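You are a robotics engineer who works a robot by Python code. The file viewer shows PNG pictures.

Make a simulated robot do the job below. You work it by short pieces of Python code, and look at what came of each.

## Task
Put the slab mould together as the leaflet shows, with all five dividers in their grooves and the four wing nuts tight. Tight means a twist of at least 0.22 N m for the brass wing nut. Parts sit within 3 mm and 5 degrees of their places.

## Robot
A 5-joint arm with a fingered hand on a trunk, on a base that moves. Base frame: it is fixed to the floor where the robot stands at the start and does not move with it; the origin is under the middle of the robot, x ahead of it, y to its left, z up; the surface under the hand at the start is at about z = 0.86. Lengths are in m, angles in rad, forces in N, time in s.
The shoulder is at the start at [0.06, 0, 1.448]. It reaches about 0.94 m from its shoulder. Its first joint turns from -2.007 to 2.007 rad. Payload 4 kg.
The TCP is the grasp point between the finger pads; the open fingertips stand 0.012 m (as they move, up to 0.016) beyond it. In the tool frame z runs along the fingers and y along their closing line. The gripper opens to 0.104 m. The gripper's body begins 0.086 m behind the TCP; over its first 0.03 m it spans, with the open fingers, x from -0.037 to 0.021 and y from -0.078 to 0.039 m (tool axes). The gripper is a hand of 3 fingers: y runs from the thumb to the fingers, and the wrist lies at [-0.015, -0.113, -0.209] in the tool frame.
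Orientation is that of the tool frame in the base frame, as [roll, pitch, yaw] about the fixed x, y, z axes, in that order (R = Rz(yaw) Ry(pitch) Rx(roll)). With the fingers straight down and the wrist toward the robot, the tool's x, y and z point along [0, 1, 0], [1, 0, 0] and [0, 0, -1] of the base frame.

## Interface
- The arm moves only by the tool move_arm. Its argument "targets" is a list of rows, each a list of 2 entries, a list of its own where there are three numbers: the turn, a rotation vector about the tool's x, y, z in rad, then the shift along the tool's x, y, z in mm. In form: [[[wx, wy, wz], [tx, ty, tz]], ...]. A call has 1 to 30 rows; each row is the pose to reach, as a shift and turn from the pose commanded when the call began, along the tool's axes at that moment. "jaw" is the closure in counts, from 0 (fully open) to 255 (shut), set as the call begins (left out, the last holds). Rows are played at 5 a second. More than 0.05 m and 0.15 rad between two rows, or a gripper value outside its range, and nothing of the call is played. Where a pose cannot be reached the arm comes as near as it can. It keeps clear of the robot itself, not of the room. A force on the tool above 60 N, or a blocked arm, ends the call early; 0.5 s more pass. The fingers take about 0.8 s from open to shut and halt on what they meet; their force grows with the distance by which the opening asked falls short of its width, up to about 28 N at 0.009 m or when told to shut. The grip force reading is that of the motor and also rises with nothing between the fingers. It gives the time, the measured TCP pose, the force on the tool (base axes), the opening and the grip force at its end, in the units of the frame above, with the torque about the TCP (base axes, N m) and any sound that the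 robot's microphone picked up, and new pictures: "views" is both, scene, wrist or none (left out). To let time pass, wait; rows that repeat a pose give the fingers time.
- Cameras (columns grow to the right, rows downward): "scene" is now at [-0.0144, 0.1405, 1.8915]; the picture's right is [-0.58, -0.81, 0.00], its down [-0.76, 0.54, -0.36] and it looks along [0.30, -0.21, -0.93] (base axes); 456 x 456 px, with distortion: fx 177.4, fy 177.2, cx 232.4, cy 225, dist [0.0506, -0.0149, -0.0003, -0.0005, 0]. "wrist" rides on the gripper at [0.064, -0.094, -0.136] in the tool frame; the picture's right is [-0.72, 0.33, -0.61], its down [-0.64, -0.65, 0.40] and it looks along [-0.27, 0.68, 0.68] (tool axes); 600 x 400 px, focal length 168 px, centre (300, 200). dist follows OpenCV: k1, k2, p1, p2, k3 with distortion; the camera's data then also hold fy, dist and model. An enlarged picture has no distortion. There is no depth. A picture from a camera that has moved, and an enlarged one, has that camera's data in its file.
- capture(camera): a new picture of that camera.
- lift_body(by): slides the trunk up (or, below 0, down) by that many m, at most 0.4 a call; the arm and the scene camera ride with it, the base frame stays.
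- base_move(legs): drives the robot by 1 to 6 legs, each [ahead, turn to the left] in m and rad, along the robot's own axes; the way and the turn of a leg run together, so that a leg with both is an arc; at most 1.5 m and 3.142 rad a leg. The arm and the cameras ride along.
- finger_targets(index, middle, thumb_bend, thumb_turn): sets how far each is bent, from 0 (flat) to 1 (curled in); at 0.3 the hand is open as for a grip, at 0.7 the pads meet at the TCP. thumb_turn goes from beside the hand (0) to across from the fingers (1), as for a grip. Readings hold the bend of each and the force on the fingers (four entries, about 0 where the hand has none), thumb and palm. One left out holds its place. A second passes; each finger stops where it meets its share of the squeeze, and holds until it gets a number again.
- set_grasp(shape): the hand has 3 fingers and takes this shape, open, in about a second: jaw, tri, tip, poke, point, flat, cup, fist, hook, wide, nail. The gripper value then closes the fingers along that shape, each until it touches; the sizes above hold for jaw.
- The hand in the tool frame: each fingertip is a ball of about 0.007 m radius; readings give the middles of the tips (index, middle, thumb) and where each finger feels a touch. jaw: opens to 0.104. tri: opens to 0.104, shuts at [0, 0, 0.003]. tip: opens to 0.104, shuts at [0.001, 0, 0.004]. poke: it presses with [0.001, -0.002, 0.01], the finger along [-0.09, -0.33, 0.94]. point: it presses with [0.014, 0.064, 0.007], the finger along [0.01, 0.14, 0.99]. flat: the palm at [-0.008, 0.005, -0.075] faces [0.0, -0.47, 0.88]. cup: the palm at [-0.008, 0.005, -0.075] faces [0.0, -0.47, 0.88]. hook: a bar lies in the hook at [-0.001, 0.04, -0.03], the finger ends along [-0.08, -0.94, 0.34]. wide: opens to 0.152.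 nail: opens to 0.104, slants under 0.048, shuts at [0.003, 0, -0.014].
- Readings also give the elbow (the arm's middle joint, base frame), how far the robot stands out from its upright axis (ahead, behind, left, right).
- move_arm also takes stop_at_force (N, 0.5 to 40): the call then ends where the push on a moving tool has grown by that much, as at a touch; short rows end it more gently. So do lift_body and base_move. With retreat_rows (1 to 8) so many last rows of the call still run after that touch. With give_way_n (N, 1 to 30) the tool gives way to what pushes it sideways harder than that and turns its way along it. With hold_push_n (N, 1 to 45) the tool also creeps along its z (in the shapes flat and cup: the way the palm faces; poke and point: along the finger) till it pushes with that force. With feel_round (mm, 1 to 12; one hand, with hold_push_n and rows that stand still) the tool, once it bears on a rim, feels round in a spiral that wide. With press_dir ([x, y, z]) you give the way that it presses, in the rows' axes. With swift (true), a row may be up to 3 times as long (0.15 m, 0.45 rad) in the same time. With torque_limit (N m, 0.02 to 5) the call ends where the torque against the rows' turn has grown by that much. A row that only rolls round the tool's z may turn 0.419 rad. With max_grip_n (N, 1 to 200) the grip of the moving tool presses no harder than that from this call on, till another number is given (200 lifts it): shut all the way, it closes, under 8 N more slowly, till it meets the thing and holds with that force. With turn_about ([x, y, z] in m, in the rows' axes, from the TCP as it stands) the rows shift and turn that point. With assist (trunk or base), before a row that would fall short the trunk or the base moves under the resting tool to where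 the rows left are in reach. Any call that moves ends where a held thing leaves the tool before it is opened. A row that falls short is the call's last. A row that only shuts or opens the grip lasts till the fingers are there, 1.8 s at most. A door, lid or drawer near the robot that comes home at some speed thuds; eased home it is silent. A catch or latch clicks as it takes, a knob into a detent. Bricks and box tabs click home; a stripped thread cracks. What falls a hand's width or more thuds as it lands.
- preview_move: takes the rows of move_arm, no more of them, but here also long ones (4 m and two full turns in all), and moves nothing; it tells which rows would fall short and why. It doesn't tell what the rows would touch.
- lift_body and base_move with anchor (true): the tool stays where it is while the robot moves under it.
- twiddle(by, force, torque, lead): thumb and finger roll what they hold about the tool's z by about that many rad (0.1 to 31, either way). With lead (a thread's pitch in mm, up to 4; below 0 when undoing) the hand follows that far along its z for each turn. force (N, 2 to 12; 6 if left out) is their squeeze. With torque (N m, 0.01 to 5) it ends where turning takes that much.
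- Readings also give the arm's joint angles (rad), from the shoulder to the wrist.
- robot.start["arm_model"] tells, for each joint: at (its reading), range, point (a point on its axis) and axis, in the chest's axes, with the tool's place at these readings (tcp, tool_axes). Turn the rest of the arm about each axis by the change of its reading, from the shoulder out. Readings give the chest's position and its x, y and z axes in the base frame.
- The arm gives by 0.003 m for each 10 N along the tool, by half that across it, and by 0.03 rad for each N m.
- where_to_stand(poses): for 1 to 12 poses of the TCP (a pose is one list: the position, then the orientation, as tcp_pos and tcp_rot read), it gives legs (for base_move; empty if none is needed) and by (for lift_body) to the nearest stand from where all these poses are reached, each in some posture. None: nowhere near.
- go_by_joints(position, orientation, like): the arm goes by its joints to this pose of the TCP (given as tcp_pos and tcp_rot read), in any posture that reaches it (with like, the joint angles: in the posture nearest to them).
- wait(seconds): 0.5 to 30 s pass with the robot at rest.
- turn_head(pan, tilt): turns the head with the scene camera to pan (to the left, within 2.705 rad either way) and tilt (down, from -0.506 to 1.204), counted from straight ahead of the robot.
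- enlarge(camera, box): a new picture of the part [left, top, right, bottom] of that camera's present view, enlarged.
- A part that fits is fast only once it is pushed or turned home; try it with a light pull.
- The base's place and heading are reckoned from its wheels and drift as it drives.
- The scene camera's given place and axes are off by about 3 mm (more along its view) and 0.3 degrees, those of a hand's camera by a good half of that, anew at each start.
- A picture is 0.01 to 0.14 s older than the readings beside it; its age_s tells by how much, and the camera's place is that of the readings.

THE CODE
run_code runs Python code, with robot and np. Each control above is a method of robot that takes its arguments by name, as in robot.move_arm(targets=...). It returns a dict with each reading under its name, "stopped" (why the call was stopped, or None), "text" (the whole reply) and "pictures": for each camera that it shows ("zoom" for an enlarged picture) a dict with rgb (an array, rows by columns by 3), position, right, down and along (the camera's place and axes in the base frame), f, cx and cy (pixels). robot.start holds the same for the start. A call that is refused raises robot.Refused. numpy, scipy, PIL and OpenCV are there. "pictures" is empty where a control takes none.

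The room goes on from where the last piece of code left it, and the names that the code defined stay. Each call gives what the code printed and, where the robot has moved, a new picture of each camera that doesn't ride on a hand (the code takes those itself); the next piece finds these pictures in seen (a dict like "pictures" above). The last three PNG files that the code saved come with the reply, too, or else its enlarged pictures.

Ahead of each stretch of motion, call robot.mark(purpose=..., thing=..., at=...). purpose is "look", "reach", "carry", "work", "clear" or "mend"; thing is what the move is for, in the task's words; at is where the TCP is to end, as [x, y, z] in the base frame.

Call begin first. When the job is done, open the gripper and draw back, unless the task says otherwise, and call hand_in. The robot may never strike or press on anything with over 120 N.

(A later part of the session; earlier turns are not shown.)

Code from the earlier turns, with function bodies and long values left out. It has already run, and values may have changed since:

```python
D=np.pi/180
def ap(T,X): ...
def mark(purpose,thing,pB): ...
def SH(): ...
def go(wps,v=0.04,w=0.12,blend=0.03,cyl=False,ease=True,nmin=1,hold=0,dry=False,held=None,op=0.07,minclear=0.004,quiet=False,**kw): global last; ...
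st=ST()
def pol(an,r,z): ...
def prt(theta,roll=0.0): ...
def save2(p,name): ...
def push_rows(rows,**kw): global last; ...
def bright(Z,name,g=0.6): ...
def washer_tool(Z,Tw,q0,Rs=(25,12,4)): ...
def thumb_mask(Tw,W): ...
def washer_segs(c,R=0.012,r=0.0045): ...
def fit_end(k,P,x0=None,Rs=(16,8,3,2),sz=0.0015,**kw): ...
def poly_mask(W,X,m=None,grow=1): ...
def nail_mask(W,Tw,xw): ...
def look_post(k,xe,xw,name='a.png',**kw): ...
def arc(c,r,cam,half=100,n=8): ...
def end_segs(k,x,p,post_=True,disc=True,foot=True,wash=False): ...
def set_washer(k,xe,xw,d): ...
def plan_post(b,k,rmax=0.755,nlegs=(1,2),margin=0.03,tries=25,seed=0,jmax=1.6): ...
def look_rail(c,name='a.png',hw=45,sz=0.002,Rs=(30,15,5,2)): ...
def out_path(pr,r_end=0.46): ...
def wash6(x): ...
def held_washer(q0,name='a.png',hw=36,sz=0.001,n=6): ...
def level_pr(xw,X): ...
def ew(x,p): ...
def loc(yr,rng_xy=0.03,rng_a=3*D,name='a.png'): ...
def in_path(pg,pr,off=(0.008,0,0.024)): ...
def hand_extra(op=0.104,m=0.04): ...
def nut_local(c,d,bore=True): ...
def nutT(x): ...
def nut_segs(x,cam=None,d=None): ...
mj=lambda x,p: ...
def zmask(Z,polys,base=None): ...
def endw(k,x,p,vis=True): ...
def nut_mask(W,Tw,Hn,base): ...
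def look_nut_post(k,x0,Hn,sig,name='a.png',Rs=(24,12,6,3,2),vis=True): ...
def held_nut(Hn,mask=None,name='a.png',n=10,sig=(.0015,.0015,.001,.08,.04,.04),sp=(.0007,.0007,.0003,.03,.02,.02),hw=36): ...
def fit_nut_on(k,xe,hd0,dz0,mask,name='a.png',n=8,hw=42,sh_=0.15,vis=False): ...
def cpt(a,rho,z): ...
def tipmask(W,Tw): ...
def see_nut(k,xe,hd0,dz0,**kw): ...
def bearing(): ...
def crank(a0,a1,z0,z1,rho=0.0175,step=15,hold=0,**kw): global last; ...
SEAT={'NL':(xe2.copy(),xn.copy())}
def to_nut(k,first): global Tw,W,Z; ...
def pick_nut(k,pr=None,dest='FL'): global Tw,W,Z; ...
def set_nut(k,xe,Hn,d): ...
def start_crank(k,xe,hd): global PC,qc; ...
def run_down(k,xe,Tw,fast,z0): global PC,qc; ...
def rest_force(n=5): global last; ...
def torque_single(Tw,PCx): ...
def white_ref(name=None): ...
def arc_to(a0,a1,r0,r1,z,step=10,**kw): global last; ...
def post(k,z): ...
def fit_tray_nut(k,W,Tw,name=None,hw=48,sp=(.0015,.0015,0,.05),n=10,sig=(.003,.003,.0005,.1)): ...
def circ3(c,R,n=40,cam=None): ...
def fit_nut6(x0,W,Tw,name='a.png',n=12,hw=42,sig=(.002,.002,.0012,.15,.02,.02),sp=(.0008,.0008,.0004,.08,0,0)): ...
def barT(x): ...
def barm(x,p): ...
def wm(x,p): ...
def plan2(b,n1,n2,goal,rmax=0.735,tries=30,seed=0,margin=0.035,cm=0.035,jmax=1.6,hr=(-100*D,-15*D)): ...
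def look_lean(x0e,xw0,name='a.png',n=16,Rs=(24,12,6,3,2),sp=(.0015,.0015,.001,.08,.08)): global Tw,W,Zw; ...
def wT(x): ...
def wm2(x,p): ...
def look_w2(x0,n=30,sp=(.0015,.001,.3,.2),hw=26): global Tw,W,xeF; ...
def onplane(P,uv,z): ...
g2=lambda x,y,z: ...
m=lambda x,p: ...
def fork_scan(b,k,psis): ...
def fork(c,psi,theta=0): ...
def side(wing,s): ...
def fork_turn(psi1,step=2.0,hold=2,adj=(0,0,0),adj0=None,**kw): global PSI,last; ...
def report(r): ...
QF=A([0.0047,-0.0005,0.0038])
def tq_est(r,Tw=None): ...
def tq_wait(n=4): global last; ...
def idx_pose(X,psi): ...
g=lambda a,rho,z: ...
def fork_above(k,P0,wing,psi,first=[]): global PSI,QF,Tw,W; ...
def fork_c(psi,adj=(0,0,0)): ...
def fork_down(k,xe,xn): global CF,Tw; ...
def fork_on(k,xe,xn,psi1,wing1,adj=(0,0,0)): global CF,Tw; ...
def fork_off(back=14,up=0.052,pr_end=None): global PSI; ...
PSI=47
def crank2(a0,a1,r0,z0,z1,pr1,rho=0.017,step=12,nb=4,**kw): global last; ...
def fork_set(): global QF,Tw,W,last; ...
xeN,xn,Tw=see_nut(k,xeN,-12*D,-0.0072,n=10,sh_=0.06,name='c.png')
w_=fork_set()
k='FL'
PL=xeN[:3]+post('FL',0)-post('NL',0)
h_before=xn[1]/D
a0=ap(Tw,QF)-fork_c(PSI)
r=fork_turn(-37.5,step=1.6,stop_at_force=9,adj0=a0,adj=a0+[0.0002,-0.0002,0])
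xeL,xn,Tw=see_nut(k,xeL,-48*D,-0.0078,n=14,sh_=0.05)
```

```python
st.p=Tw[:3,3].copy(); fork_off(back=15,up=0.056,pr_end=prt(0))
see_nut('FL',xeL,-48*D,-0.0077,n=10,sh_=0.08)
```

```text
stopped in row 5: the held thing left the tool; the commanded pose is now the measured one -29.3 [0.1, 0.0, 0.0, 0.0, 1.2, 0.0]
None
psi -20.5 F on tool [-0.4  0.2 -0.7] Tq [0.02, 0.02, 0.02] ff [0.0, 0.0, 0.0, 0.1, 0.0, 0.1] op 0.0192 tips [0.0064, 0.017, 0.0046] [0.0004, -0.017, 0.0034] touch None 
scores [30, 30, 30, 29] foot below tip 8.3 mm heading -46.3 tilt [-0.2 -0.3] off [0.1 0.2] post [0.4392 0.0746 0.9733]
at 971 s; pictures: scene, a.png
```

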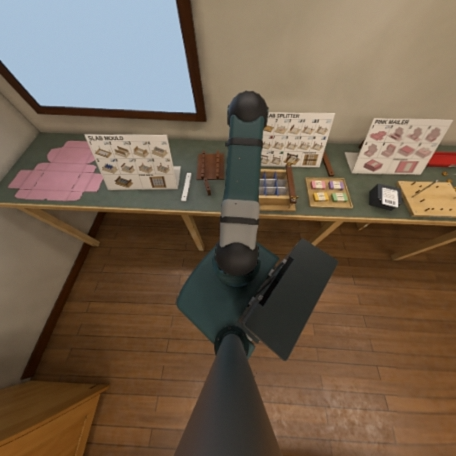

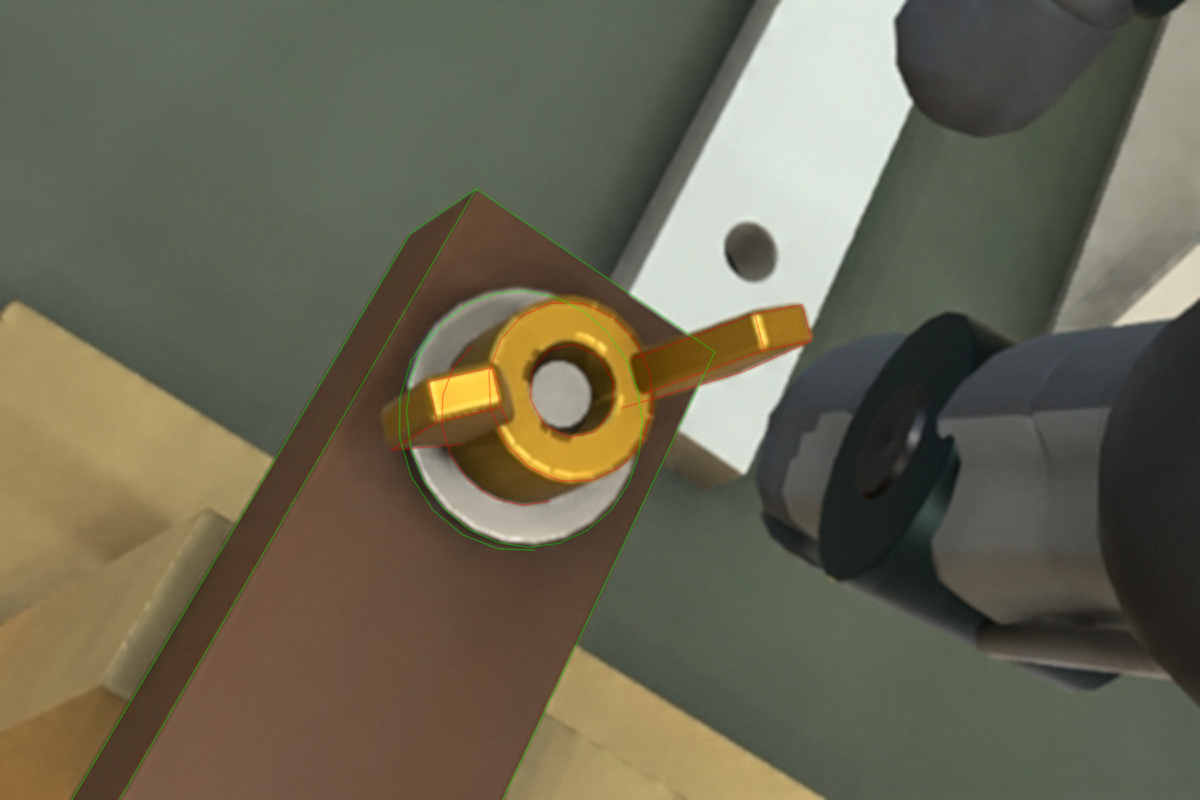

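```python
sh=SH(); hd=st.base[2]/D
e=pol(hd-98,0.43,1.07)
print(st.p,e)
mark('clear','slab mould',e)
r=go([(pol(hd-62,0.60,1.06),prt(0)),(e,prt(0))],v=0.04,cyl=True,jaw=0)
print(r['stopped'],r['opening'],r['shape'],r['bend'],r['wrist_force'],r['joint angles'])
```

```text
[0.4348 0.0685 1.0406] [ 0.076  -0.2177  1.07  ]
rows 14 Lmax 0.549 qmin [ 1.    0.42  1.54 -0.33 -0.  ] qmax [1.75 0.88 2.41 0.07 0.  ] {}
tcp [ 0.0759 -0.2145  1.0673] rpy [  0.11   0.15 -45.8 ] base [-0.2691  0.0315] 54.36 chest z 1.3099 {'time_s': 974.0, 'stopped': None, 'wrist_force': [1.0, 0.1, 0.0], 'wrist_torque': [0.01, -0.01, -0.04], 'opening': 0.1003, 'grip_force': 0.1, 'finger forces': [0.0, 0.1, 0.0, 0.0, 0.0, 0.1]}
   joints allow a turn about the tool's z of : [0.0, 0.0]
  meas-cmd mm [-0.1  3.2 -2.7] deg [ 0.19  0.02 -0.14] q [ 1.742  0.417  2.417 -0.339  0.003]
None 0.1003 tip [0.31, 0.93, 0.3, 0.97] [1.0, 0.1, 0.0] [1.742, 0.417, 0.0, 2.417, 0.0, -0.339, 0.003]
at 974 s; pictures: scene
```

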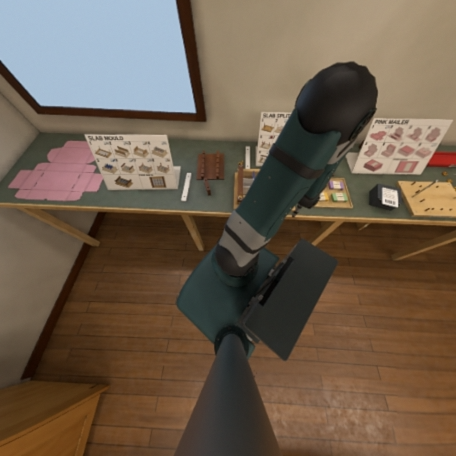

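```python
from PIL import Image
w=robot.capture(camera='wrist')['pictures']['wrist']
Image.fromarray(w['rgb']).resize((1200,800),Image.LANCZOS).save('w.png')
z=robot.enlarge(camera='scene',box=[82,112,182,212])['pictures']['zoom']
Image.fromarray(z['rgb']).resize((1000,1000),Image.LANCZOS).save('l.png')
z=robot.enlarge(camera='scene',box=[175,110,375,250])['pictures']['zoom']
Image.fromarray(z['rgb']).resize((1200,840),Image.LANCZOS).save('m.png')
```

```text
at 974 s; pictures: w.png, l.png, m.png
```

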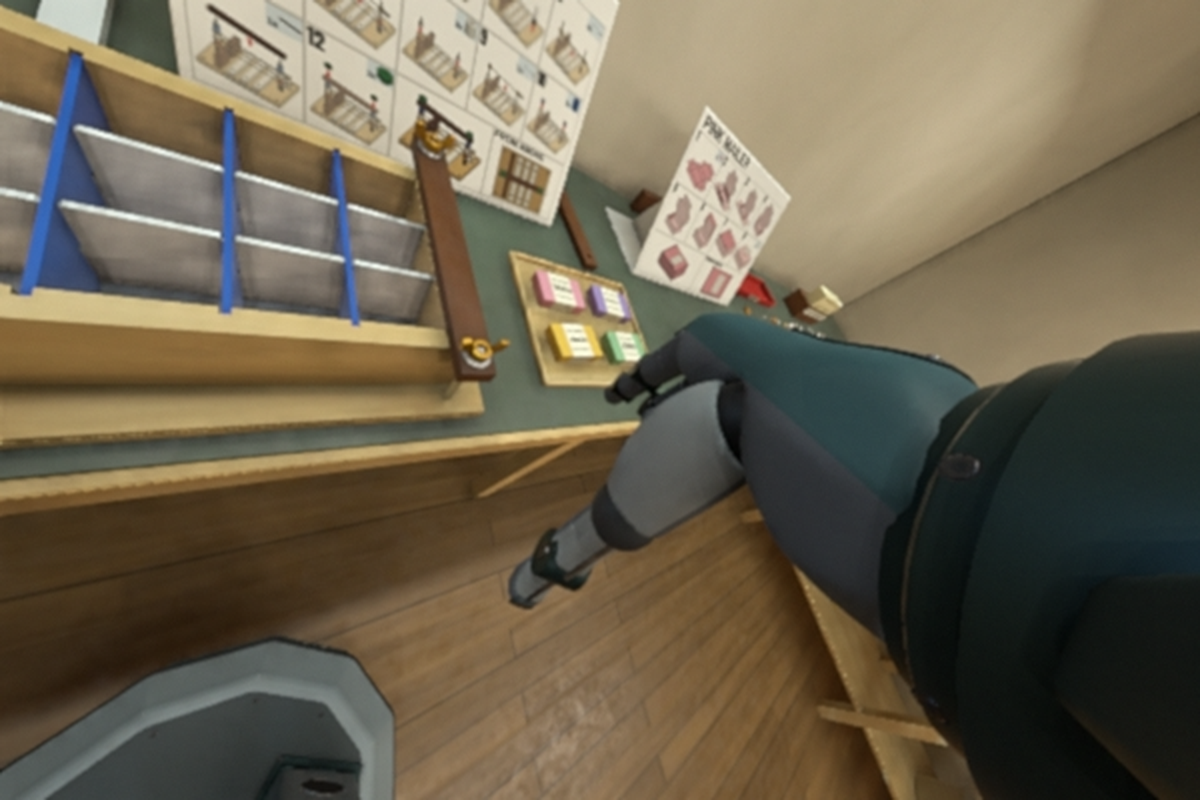

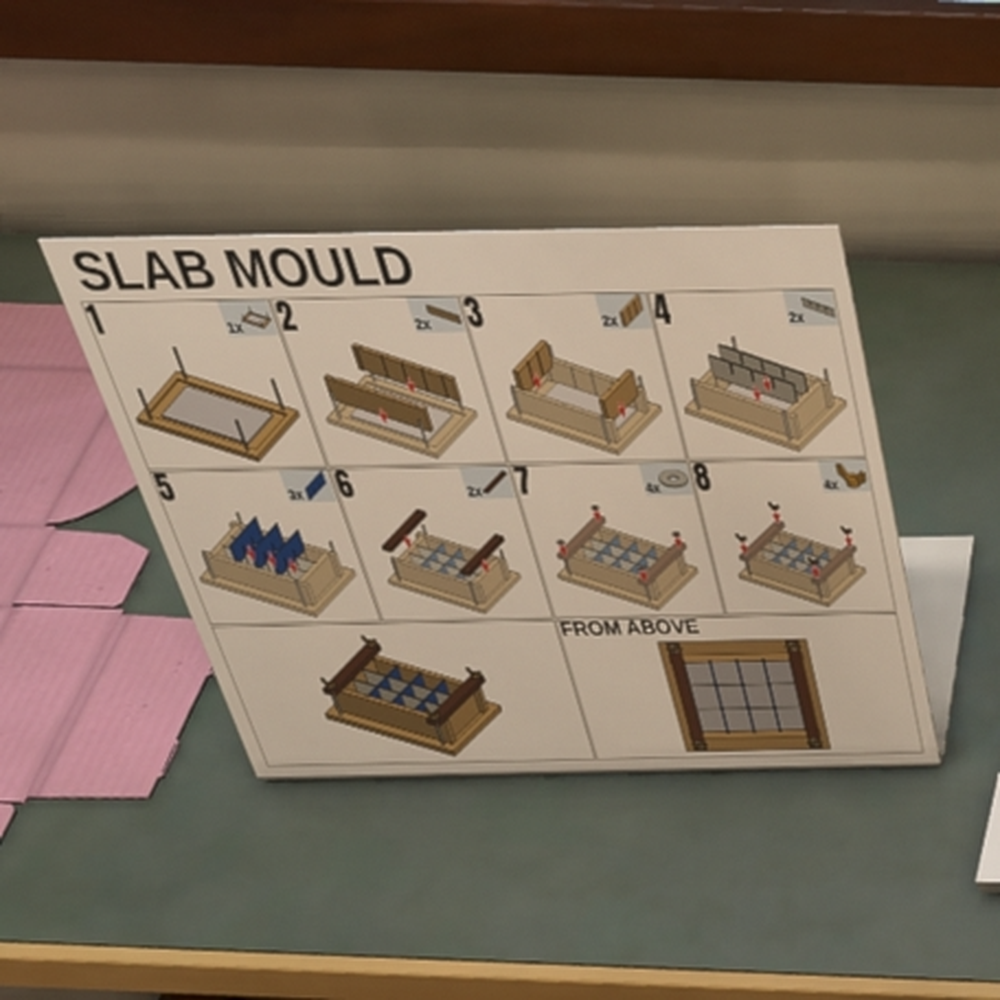

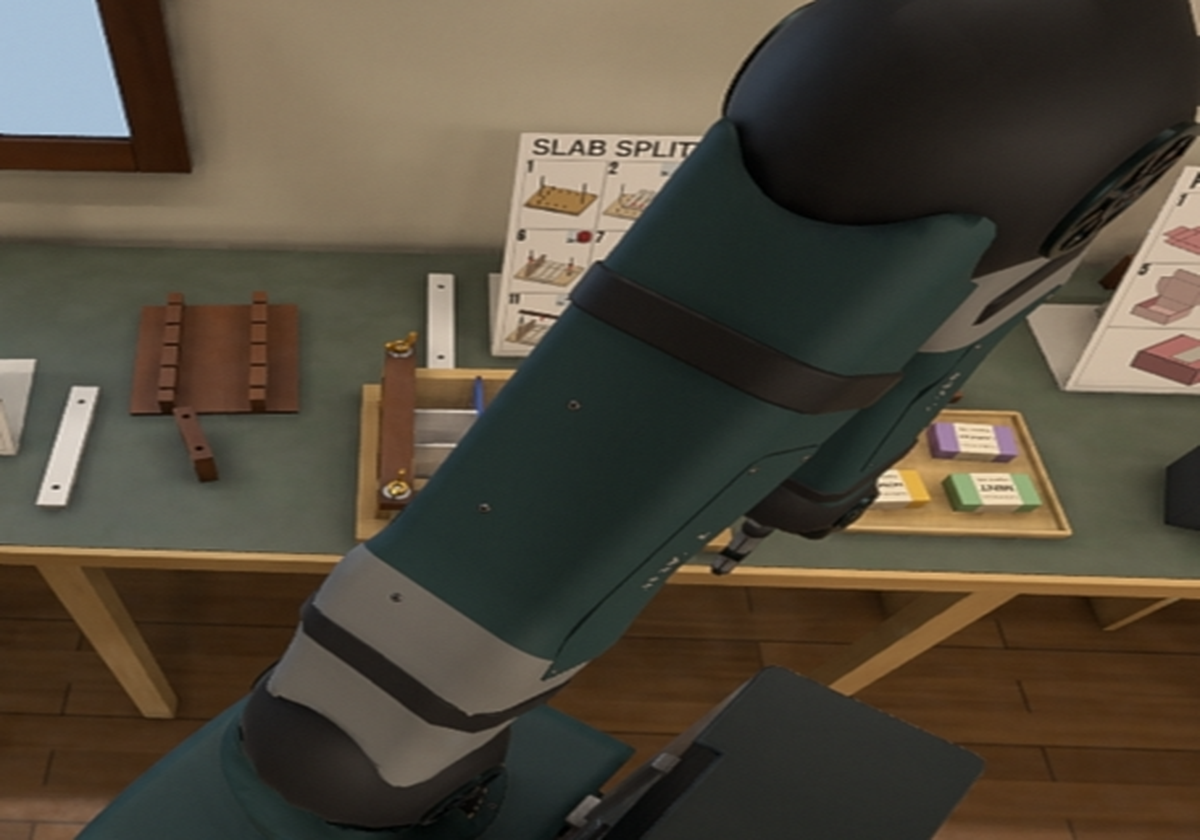

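```python
z=robot.enlarge(camera='wrist',box=[0,0,180,180])['pictures']['zoom']
Image.fromarray(z['rgb']).resize((1100,1100),Image.LANCZOS).save('a.png')
z=robot.enlarge(camera='wrist',box=[130,40,290,220])['pictures']['zoom']
im=Image.fromarray(z['rgb']); im.resize((1000,int(1000*im.size[1]/im.size[0])),Image.LANCZOS).save('b.png')
z=robot.enlarge(camera='scene',box=[222,158,268,204])['pictures']['zoom']
Image.fromarray(z['rgb']).resize((900,900),Image.LANCZOS).save('c.png')
```

```text
at 974 s; pictures: a.png, b.png, c.png
```

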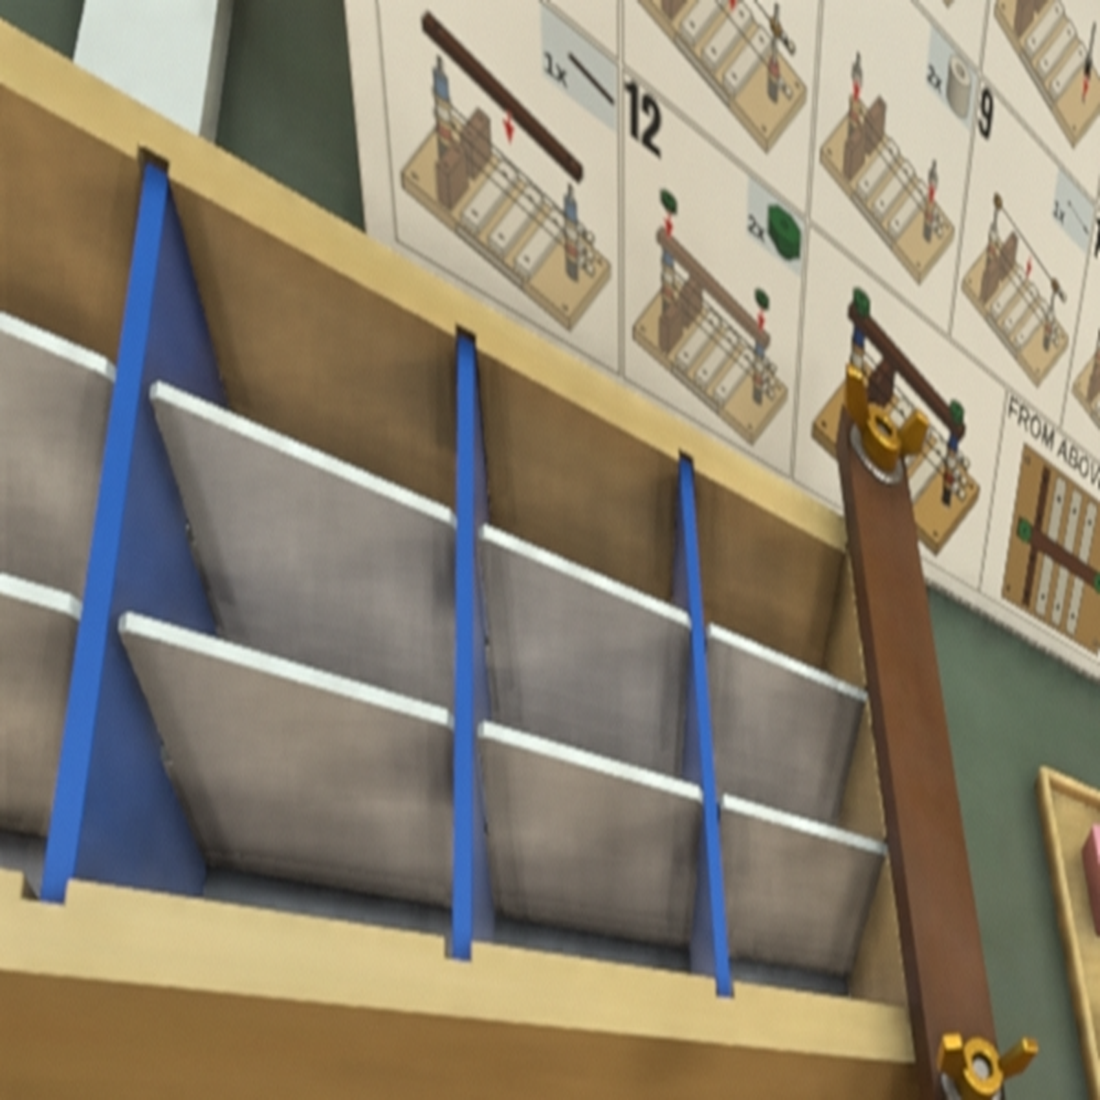

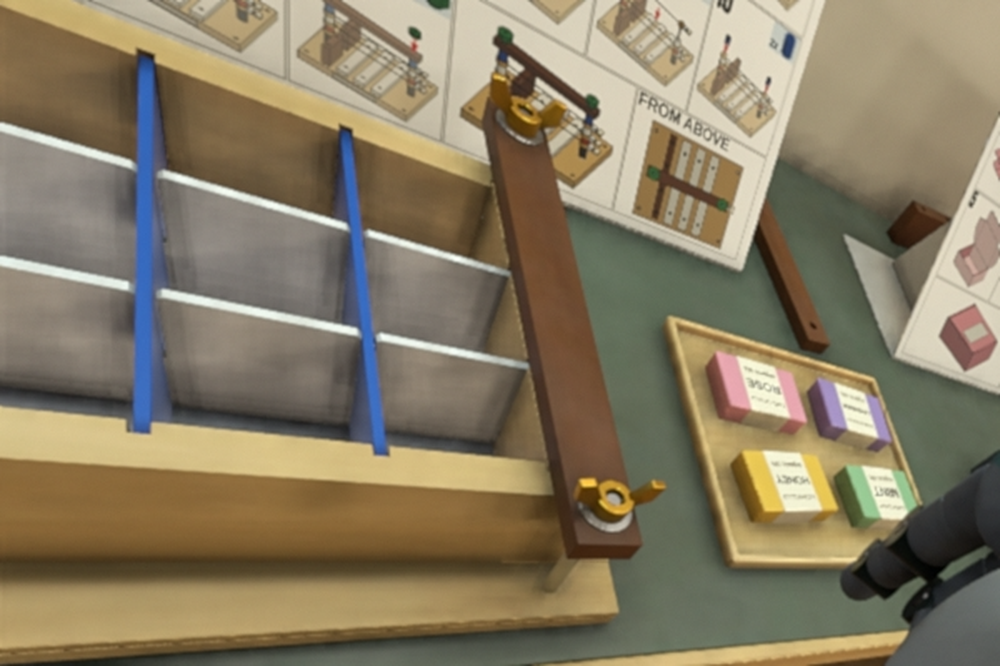

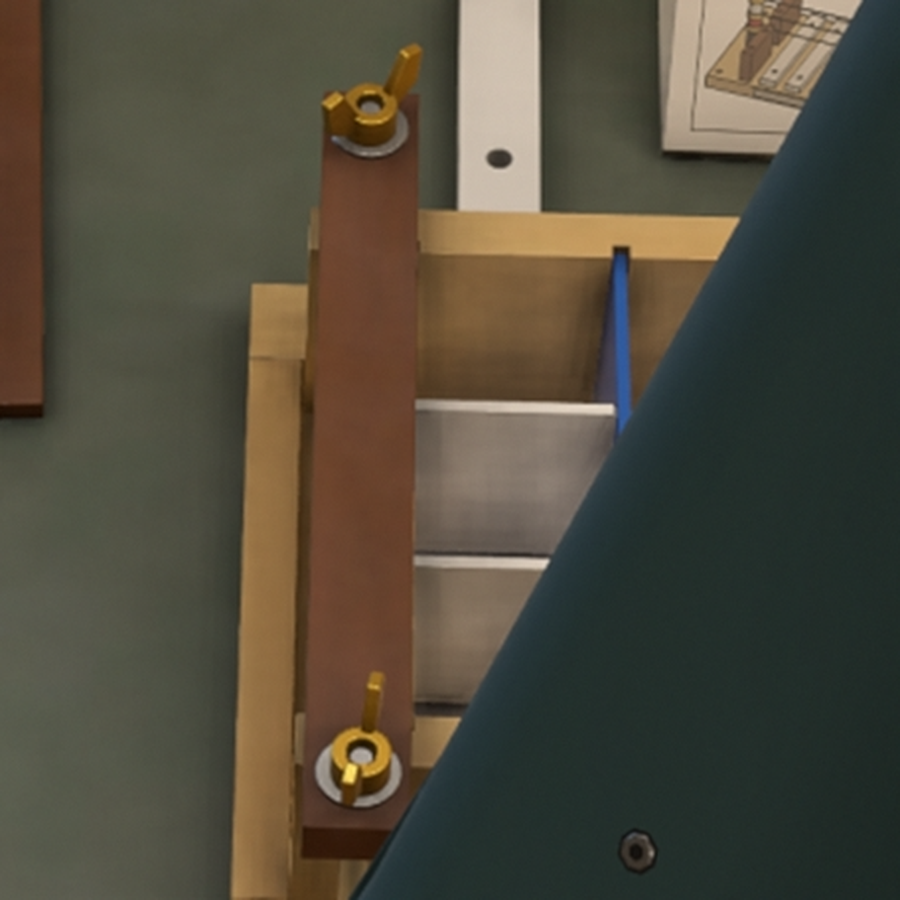

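Request:
hand_in()

```text
Handed in.
```

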